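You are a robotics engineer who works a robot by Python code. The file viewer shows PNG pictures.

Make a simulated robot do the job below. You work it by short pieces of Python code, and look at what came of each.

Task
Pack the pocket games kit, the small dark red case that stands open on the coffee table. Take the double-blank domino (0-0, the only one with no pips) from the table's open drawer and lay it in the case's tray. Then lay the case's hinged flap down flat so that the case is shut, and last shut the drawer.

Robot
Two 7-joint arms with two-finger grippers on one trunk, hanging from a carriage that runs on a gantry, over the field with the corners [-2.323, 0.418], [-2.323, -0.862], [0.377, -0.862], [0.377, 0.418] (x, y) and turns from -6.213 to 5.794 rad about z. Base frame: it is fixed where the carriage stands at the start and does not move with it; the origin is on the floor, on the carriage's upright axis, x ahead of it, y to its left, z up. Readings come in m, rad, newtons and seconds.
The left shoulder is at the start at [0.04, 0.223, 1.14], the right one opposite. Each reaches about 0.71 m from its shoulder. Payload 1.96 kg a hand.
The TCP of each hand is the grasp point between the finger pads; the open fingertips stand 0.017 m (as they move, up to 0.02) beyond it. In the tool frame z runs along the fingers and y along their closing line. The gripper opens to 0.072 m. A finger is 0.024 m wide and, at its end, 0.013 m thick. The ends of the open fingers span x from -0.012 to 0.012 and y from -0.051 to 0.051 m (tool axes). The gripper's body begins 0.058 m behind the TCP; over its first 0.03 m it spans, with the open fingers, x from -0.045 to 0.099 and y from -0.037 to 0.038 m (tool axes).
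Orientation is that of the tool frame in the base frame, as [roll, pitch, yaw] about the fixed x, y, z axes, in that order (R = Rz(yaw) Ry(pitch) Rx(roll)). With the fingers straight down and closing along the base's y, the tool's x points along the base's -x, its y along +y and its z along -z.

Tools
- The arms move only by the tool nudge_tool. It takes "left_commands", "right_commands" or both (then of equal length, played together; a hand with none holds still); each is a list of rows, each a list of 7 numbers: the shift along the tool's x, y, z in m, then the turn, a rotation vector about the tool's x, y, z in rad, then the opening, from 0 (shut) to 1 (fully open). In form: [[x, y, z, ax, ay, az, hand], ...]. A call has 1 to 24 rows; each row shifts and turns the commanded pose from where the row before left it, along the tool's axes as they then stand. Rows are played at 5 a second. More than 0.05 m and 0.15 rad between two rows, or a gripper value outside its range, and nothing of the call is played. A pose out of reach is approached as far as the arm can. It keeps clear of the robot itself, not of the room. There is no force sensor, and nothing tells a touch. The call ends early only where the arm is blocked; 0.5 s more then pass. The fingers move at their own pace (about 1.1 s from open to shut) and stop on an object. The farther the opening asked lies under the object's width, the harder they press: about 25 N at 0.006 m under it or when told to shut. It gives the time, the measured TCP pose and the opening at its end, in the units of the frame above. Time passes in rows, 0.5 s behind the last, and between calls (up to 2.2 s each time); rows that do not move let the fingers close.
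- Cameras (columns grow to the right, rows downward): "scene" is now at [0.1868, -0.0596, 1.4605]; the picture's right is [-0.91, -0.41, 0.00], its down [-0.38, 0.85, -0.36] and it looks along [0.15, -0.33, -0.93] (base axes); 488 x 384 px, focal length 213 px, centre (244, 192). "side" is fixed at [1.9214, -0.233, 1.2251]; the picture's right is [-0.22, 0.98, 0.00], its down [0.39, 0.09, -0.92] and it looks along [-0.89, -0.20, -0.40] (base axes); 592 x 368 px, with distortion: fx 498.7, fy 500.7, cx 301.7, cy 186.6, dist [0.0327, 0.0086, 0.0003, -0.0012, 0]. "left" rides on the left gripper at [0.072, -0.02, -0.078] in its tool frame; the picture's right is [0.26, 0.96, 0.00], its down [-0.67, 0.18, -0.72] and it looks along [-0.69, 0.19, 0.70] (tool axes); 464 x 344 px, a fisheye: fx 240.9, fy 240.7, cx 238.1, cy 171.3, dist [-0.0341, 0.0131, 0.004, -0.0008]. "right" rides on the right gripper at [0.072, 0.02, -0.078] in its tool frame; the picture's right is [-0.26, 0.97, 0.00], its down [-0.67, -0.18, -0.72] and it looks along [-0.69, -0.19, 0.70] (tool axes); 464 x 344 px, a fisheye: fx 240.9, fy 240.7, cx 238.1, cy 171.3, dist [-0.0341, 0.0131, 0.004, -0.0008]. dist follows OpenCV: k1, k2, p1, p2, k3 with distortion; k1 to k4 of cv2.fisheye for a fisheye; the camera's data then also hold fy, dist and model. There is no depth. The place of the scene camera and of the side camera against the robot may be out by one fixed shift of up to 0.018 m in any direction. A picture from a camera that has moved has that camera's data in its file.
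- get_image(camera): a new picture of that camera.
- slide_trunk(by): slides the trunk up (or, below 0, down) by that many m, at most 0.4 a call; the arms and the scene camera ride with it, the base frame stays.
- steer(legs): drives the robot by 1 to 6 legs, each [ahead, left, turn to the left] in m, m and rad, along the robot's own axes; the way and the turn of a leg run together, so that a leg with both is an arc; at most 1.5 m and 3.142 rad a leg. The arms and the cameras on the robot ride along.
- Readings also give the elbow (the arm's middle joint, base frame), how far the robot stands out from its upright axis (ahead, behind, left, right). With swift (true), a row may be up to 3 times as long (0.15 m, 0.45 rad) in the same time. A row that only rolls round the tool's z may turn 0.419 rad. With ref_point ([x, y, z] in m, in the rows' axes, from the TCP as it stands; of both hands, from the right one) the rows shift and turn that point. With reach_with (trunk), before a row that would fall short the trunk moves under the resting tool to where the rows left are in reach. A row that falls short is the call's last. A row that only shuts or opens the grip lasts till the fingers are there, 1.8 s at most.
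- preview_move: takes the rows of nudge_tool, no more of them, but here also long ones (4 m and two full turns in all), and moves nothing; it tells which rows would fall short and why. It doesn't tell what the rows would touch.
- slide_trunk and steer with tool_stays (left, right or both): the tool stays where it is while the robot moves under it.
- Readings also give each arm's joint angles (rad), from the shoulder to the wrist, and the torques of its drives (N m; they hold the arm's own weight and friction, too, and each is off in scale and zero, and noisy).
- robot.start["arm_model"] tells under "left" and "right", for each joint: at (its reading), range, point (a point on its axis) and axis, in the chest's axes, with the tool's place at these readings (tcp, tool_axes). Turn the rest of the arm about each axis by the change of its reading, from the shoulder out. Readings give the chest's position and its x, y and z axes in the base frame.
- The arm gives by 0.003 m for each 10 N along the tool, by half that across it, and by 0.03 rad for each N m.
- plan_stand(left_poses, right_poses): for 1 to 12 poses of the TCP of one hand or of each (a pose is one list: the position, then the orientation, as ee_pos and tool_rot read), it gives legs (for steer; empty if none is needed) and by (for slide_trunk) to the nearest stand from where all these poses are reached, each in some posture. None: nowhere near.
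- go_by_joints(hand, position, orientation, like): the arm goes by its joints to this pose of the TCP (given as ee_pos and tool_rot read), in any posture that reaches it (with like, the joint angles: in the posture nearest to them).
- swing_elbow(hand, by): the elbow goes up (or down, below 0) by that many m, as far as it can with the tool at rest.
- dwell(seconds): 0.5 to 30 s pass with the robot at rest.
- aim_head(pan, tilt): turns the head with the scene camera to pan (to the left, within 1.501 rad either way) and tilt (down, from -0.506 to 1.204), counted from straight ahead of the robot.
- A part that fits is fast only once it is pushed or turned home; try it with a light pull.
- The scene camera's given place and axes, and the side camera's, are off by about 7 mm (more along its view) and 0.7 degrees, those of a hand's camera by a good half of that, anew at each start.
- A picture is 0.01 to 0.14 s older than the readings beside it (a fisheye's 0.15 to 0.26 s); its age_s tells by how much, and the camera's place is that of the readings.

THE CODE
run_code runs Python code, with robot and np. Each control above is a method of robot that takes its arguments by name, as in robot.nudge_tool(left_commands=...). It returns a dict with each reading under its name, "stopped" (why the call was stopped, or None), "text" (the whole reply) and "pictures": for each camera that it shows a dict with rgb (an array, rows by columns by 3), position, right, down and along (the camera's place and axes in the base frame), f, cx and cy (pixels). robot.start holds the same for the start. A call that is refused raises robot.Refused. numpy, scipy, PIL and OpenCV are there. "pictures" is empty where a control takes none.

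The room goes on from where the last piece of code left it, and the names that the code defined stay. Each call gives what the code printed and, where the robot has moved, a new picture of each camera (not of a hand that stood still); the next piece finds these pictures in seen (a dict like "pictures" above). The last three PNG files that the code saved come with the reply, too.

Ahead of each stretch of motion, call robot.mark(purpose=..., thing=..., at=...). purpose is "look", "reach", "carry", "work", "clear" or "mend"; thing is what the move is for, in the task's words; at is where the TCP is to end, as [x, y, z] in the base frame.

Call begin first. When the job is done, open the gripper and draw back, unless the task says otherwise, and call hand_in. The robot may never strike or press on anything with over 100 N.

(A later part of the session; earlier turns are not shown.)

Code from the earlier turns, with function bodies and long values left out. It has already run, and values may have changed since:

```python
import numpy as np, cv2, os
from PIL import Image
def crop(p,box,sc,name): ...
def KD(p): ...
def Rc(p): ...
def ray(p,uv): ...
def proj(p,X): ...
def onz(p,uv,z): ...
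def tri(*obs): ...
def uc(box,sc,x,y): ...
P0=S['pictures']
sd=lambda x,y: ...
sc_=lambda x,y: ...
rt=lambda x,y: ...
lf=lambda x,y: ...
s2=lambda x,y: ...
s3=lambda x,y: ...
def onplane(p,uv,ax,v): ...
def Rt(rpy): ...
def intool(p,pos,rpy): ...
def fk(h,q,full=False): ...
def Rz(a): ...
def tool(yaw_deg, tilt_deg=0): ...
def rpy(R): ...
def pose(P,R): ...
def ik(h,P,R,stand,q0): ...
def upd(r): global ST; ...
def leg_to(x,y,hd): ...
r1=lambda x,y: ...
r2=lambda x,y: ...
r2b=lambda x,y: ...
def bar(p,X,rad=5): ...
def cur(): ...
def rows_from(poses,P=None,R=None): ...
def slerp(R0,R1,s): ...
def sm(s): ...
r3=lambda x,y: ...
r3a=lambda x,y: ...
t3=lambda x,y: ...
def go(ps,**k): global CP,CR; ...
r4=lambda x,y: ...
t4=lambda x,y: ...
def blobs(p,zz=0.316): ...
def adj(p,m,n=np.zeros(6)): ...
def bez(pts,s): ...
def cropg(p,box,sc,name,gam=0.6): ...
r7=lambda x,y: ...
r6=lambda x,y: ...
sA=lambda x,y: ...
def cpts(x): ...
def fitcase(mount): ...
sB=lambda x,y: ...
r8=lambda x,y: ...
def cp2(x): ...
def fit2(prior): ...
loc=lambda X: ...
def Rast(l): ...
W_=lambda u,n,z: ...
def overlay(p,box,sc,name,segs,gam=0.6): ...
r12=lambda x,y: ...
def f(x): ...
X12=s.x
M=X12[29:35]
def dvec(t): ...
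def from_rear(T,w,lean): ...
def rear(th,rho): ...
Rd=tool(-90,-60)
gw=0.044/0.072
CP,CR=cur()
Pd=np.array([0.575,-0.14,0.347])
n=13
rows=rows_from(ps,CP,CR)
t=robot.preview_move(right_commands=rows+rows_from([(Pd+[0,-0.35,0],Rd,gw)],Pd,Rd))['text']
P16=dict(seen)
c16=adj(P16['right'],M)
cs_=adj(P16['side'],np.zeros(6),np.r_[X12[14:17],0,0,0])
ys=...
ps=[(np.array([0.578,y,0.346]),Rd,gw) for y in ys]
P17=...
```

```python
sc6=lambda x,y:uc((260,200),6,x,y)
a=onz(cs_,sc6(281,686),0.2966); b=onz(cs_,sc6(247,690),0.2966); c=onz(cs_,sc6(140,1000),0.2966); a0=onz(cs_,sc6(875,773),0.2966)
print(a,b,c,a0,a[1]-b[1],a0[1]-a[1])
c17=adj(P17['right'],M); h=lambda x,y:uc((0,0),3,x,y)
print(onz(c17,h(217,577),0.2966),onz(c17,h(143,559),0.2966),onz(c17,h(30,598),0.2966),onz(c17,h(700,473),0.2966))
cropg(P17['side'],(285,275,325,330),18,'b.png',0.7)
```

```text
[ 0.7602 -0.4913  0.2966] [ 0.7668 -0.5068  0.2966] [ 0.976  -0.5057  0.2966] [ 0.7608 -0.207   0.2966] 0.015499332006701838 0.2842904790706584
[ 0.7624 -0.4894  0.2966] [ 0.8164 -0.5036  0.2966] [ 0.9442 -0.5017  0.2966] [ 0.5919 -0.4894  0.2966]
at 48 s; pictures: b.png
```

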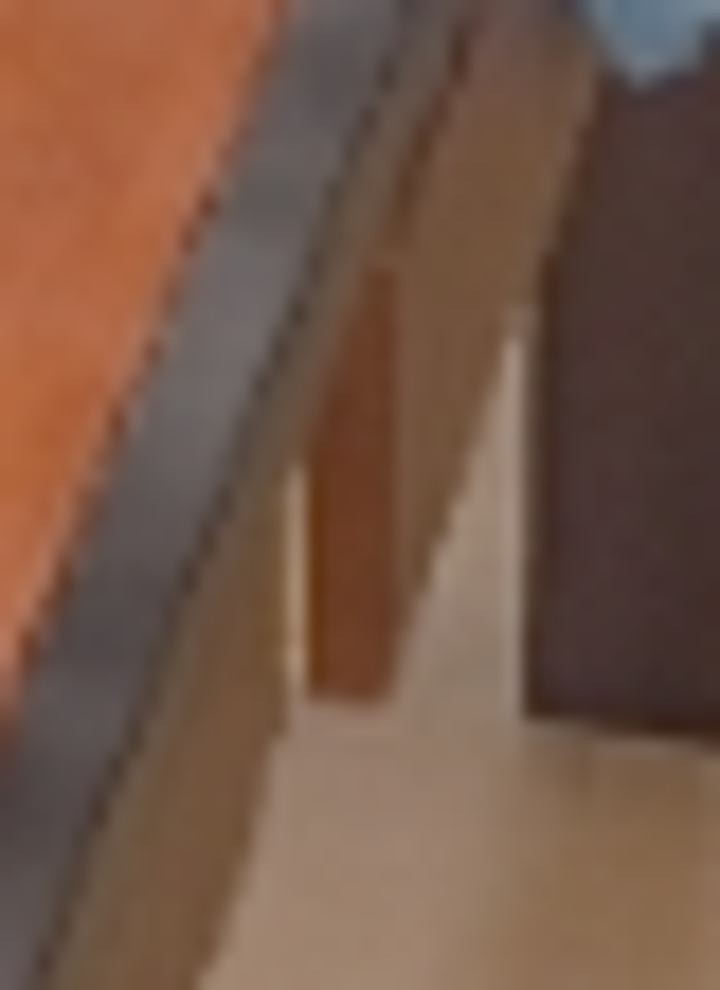

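```python
robot.mark(purpose='work',thing='drawer',at=[0.578,-0.488,0.346])
ps=[(np.array([0.578,y,0.346]),Rd,gw) for y in (-0.476,-0.482,-0.486,-0.4888)]
r=go(ps)
P18={'right':robot.get_image(camera='right')['pictures']['right'],'side':robot.get_image(camera='side')['pictures']['side']}
cropg(P18['side'],(285,275,325,330),18,'b.png',0.7)
cropg(P18['right'],(0,0,464,260),3,'a.png',0.6)
```

```text
stopped None t 49.4
  right_ee_pos [0.5786, -0.4827, 0.3438]
  right_tool_rot [-3.136, -1.045, -1.577]
  right_gripper_width 0.0436
  right_joint angles [0.367, 0.054, -0.52, 1.199, -0.103, -0.152, -0.18]
  right_joint torques [-3.76, 9.1, -2.63, 4.94, 0.31, -0.83, 0.02]
  right_elbow [0.546, -0.1401, 0.6166]
  robot x, y, heading [0.2701, -0.1211, 1.087]
  chest position [0.2708, -0.119, 0.8709]
  err [ 0.0006  0.0061 -0.0022] [ 0.0002 -0.0022  0.0031]
at 49 s; pictures: scene, right, side, b.png, a.png
```

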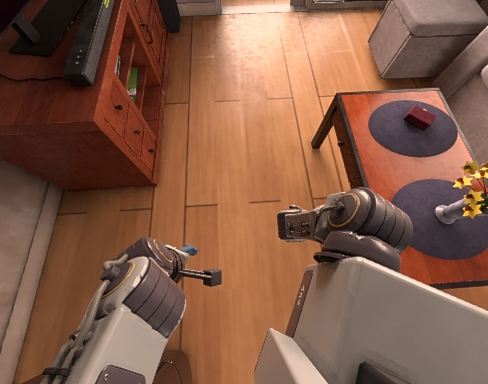

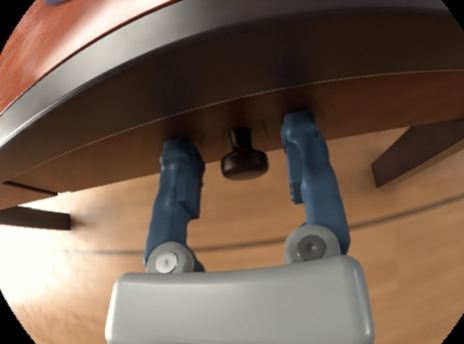

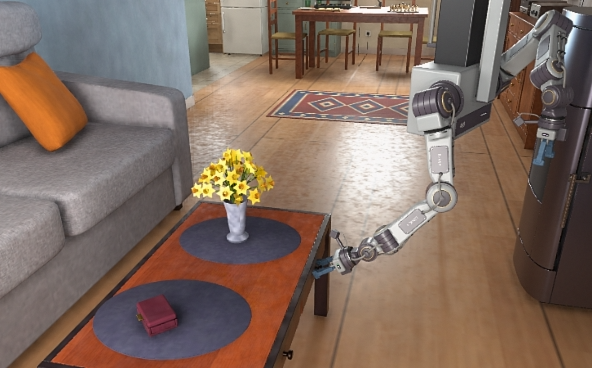

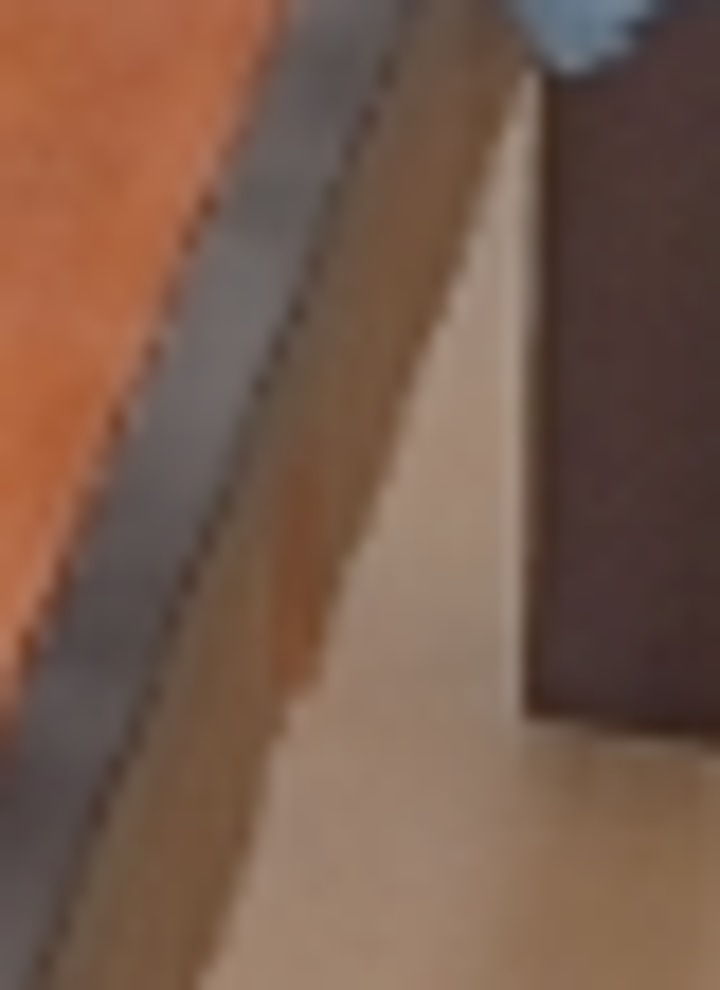

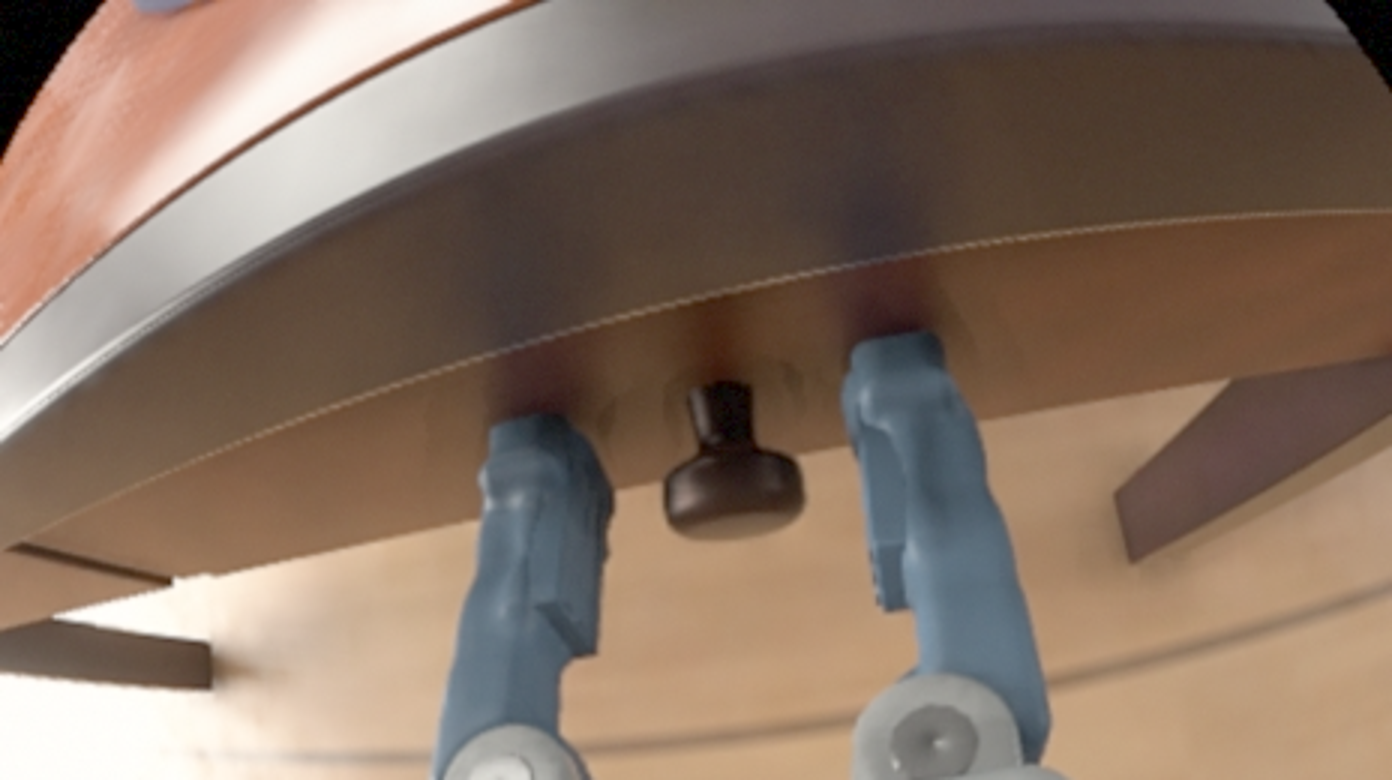

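```python
c18=adj(P18['right'],M)
for z in (0.2966,):
    print([onz(c18,h(*a),z) for a in [(700,473),(480,519),(215,575),(171,584),(100,603),(55,615)]])
# side picture: sub-pixel bottom edge of both fronts, averaged over several pictures
imgs=[robot.get_image(camera='side')['pictures']['side']['rgb'].astype(float) for _ in range(6)]
A=np.mean(imgs,0); G=A.mean(2)
res=[]
for v in list(range(284,312))+list(range(316,345))+list(range(360,367)):
    u0=int(round(302-(v-313)*0.335)); seg=G[v,u0-4:u0+5]
    lo,hi=seg[:2].mean(),seg[-2:].mean()
    u=u0-4-0.5+np.sum((hi-seg)/(hi-lo))
    X=onz(cs_,(u,v),0.2966); res.append((v,round(u,2),round(X[0],3),round(X[1],4),round(lo),round(hi)))
for x in res[::2]: print([float(a) for a in x])
cropg(P18['right'],(0,165,110,225),12,'a.png',0.8)
```

```text
[array([ 0.5926, -0.5033,  0.2966]), array([ 0.6513, -0.5031,  0.2966]), array([ 0.7637, -0.5041,  0.2966]), array([ 0.7933, -0.5046,  0.2966]), array([ 0.8545, -0.504 ,  0.2966]), array([ 0.9066, -0.5035,  0.2966])]
[284.0, 318.03, 0.606, -0.4866, 55.0, 27.0]
[286.0, 336.94, 0.603, -0.4258, 55.0, 49.0]
[288.0, 309.59, 0.633, -0.5085, 55.0, 91.0]
[290.0, 309.05, 0.643, -0.508, 55.0, 94.0]
[292.0, 309.51, 0.653, -0.5044, 56.0, 114.0]
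[294.0, 308.2, 0.664, -0.5062, 56.0, 109.0]
[296.0, 307.66, 0.675, -0.5057, 56.0, 110.0]
[298.0, 306.92, 0.685, -0.5058, 56.0, 108.0]
[300.0, 306.15, 0.696, -0.5061, 54.0, 106.0]
[302.0, 305.45, 0.706, -0.506, 54.0, 107.0]
[304.0, 304.81, 0.716, -0.5058, 50.0, 105.0]
[306.0, 303.8, 0.726, -0.5067, 50.0, 104.0]
[308.0, 303.39, 0.735, -0.5059, 51.0, 101.0]
[310.0, 303.06, 0.745, -0.5048, 55.0, 99.0]
[316.0, 299.6, 0.774, -0.5086, 55.0, 98.0]
[318.0, 299.23, 0.783, -0.5076, 56.0, 100.0]
[320.0, 298.9, 0.792, -0.5066, 55.0, 99.0]
[322.0, 298.42, 0.8, -0.5059, 56.0, 101.0]
[324.0, 297.78, 0.809, -0.5057, 56.0, 100.0]
[326.0, 297.01, 0.818, -0.5059, 56.0, 102.0]
[328.0, 296.39, 0.827, -0.5057, 57.0, 102.0]
[330.0, 295.42, 0.836, -0.5064, 57.0, 102.0]
[332.0, 294.63, 0.844, -0.5066, 56.0, 100.0]
[334.0, 294.05, 0.852, -0.5063, 57.0, 96.0]
[336.0, 293.42, 0.861, -0.5061, 57.0, 96.0]
[338.0, 292.44, 0.869, -0.5068, 56.0, 98.0]
[340.0, 291.97, 0.877, -0.5062, 57.0, 100.0]
[342.0, 291.21, 0.885, -0.5063, 57.0, 98.0]
[344.0, 290.18, 0.893, -0.5072, 56.0, 97.0]
[361.0, 284.31, 0.958, -0.5068, 56.0, 98.0]
[363.0, 283.85, 0.965, -0.5062, 61.0, 98.0]
[365.0, 282.91, 0.972, -0.5068, 61.0, 98.0]
at 49 s; pictures: a.png
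```

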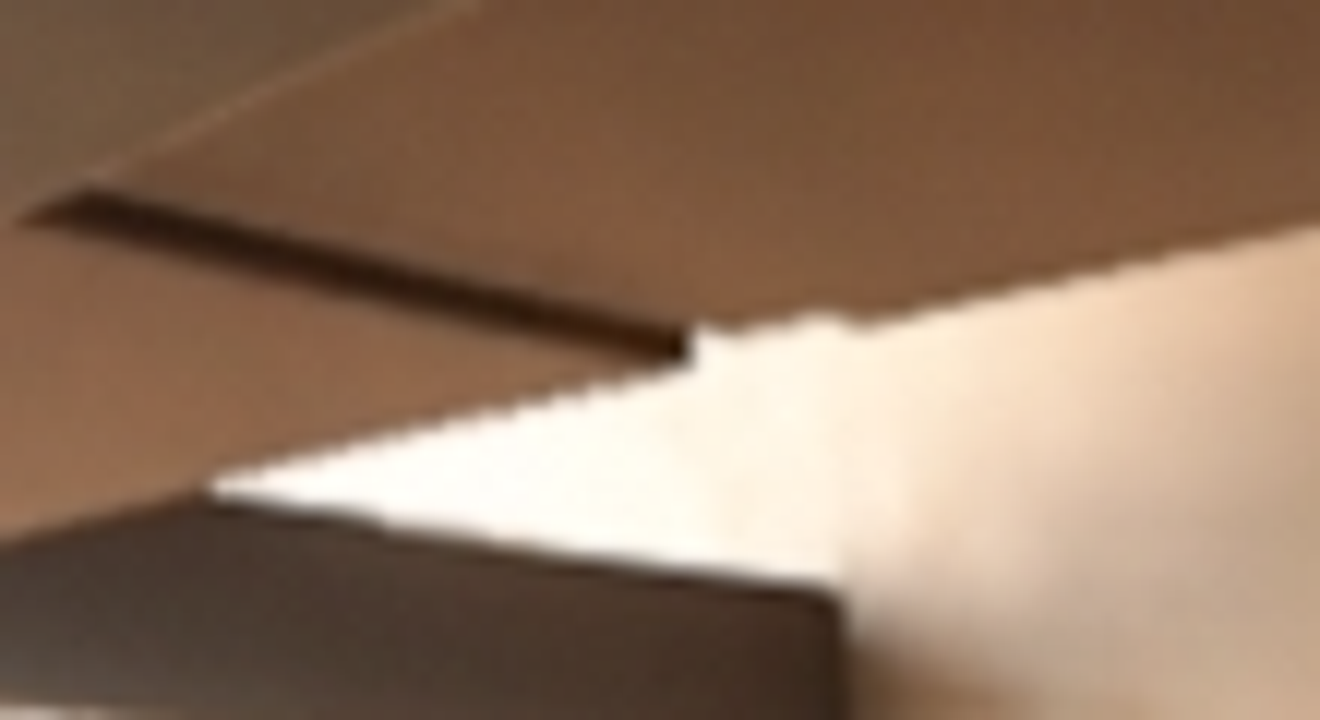

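```python
way=[(-0.478,0.346,gw),(-0.458,0.348,gw),(-0.430,0.356,1.0),(-0.400,0.372,1.0),(-0.375,0.392,1.0),(-0.358,0.410,1.0),(-0.35,0.42,1.0)]
ps=[(np.array([0.578,y,z]),Rd,g_) for y,z,g_ in way]
robot.mark(purpose='clear',thing='drawer',at=[0.578,-0.35,0.42])
r=go(ps)
imgs=[robot.get_image(camera='side')['pictures']['side']['rgb'].astype(float) for _ in range(4)]
A=np.mean(imgs,0); G=A.mean(2); ys_=[]
for v in list(range(294,309))+list(range(322,344)):
    u0=int(round(302-(v-313)*0.335)); seg=G[v,u0-4:u0+5]; lo,hi=seg[:2].mean(),seg[-2:].mean()
    ys_.append(onz(cs_,(u0-4.5+np.sum((hi-seg)/(hi-lo)),v),0.2966)[1])
print('this drawer',np.median(ys_[:15]),'neighbour',np.median(ys_[15:]))
both=np.hstack([P0['side']['rgb'][130:368,90:350],A.astype(np.uint8)[130:368,90:350]])
Image.fromarray(both).resize((1560,714),Image.BICUBIC).save('a.png')
```

```text
stopped None t 51.5
  right_ee_pos [0.5777, -0.3511, 0.4201]
  right_tool_rot [-3.136, -1.045, -1.575]
  right_gripper_width 0.0716
  right_joint angles [0.911, -0.202, -0.49, 1.801, -0.112, -0.152, -0.225]
  right_joint torques [6.15, 3.04, -3.12, 3.92, 0.45, -0.76, 0.01]
  right_elbow [0.5397, -0.0084, 0.6906]
  robot x, y, heading [0.2701, -0.1212, 1.087]
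  chest position [0.2706, -0.1203, 0.8699]
  err [-0.0003 -0.0011  0.0001] [ 0.002  -0.0022  0.0021]
this drawer -0.5059795262829254 neighbour -0.5061667136007064
at 51 s; pictures: scene, right, left, side, a.png
```

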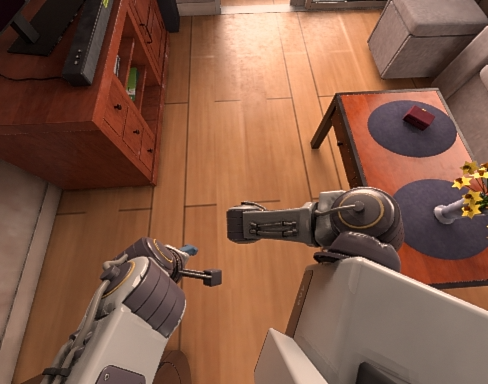

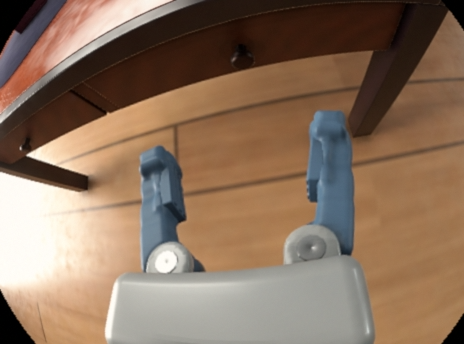

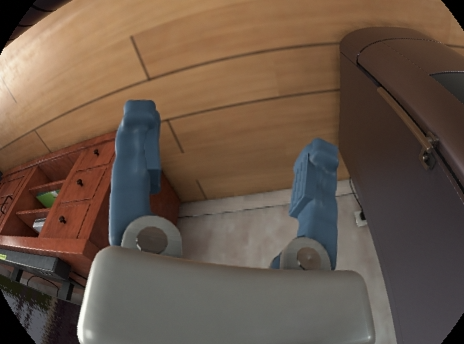

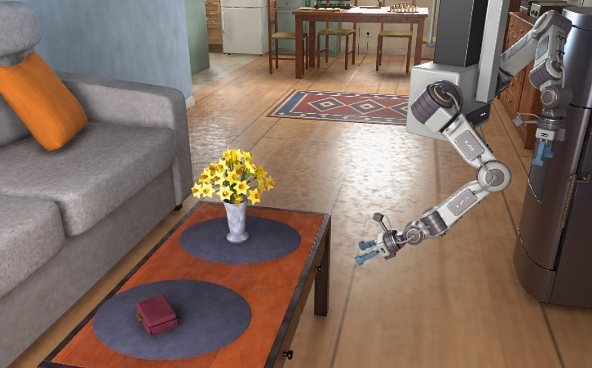

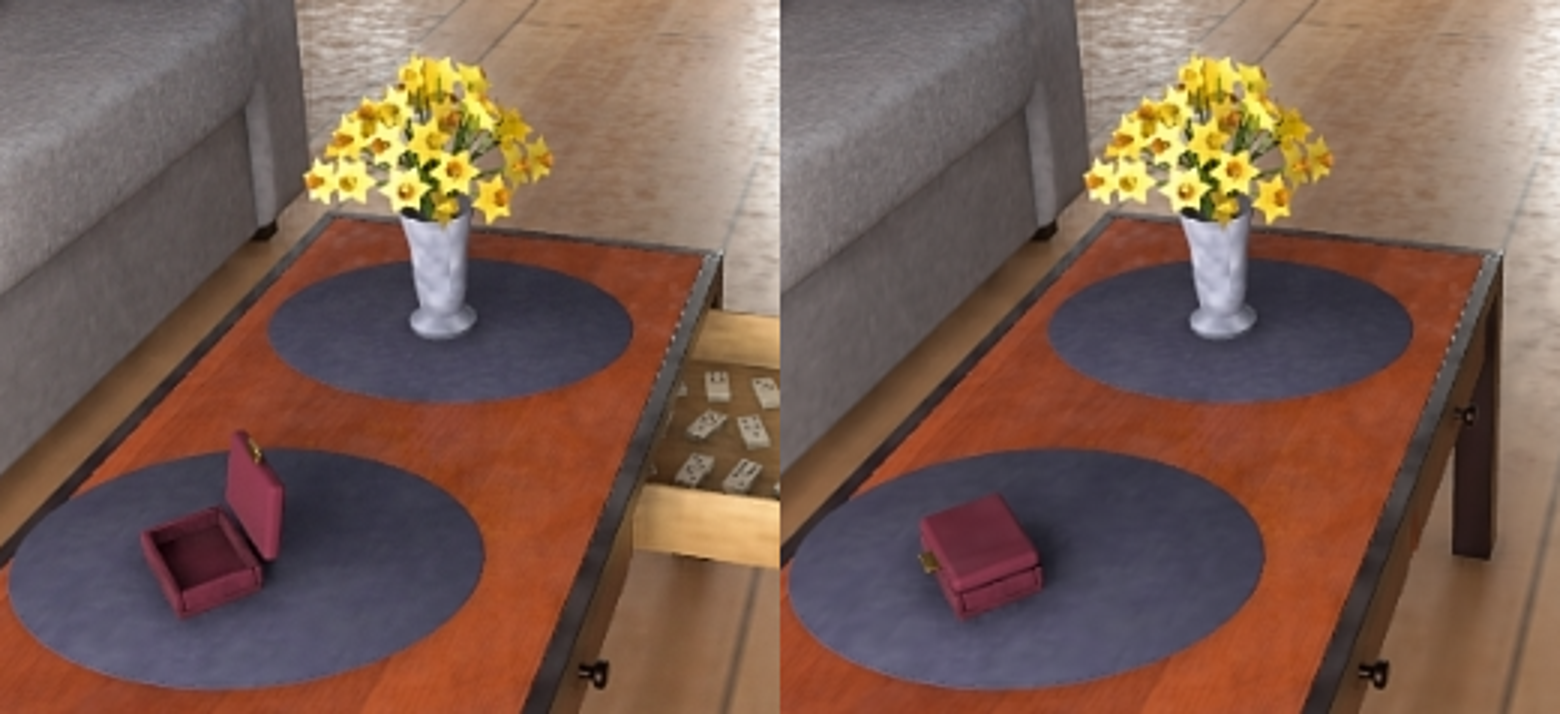

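Request:
hand_in()

```text
Handed in.
```

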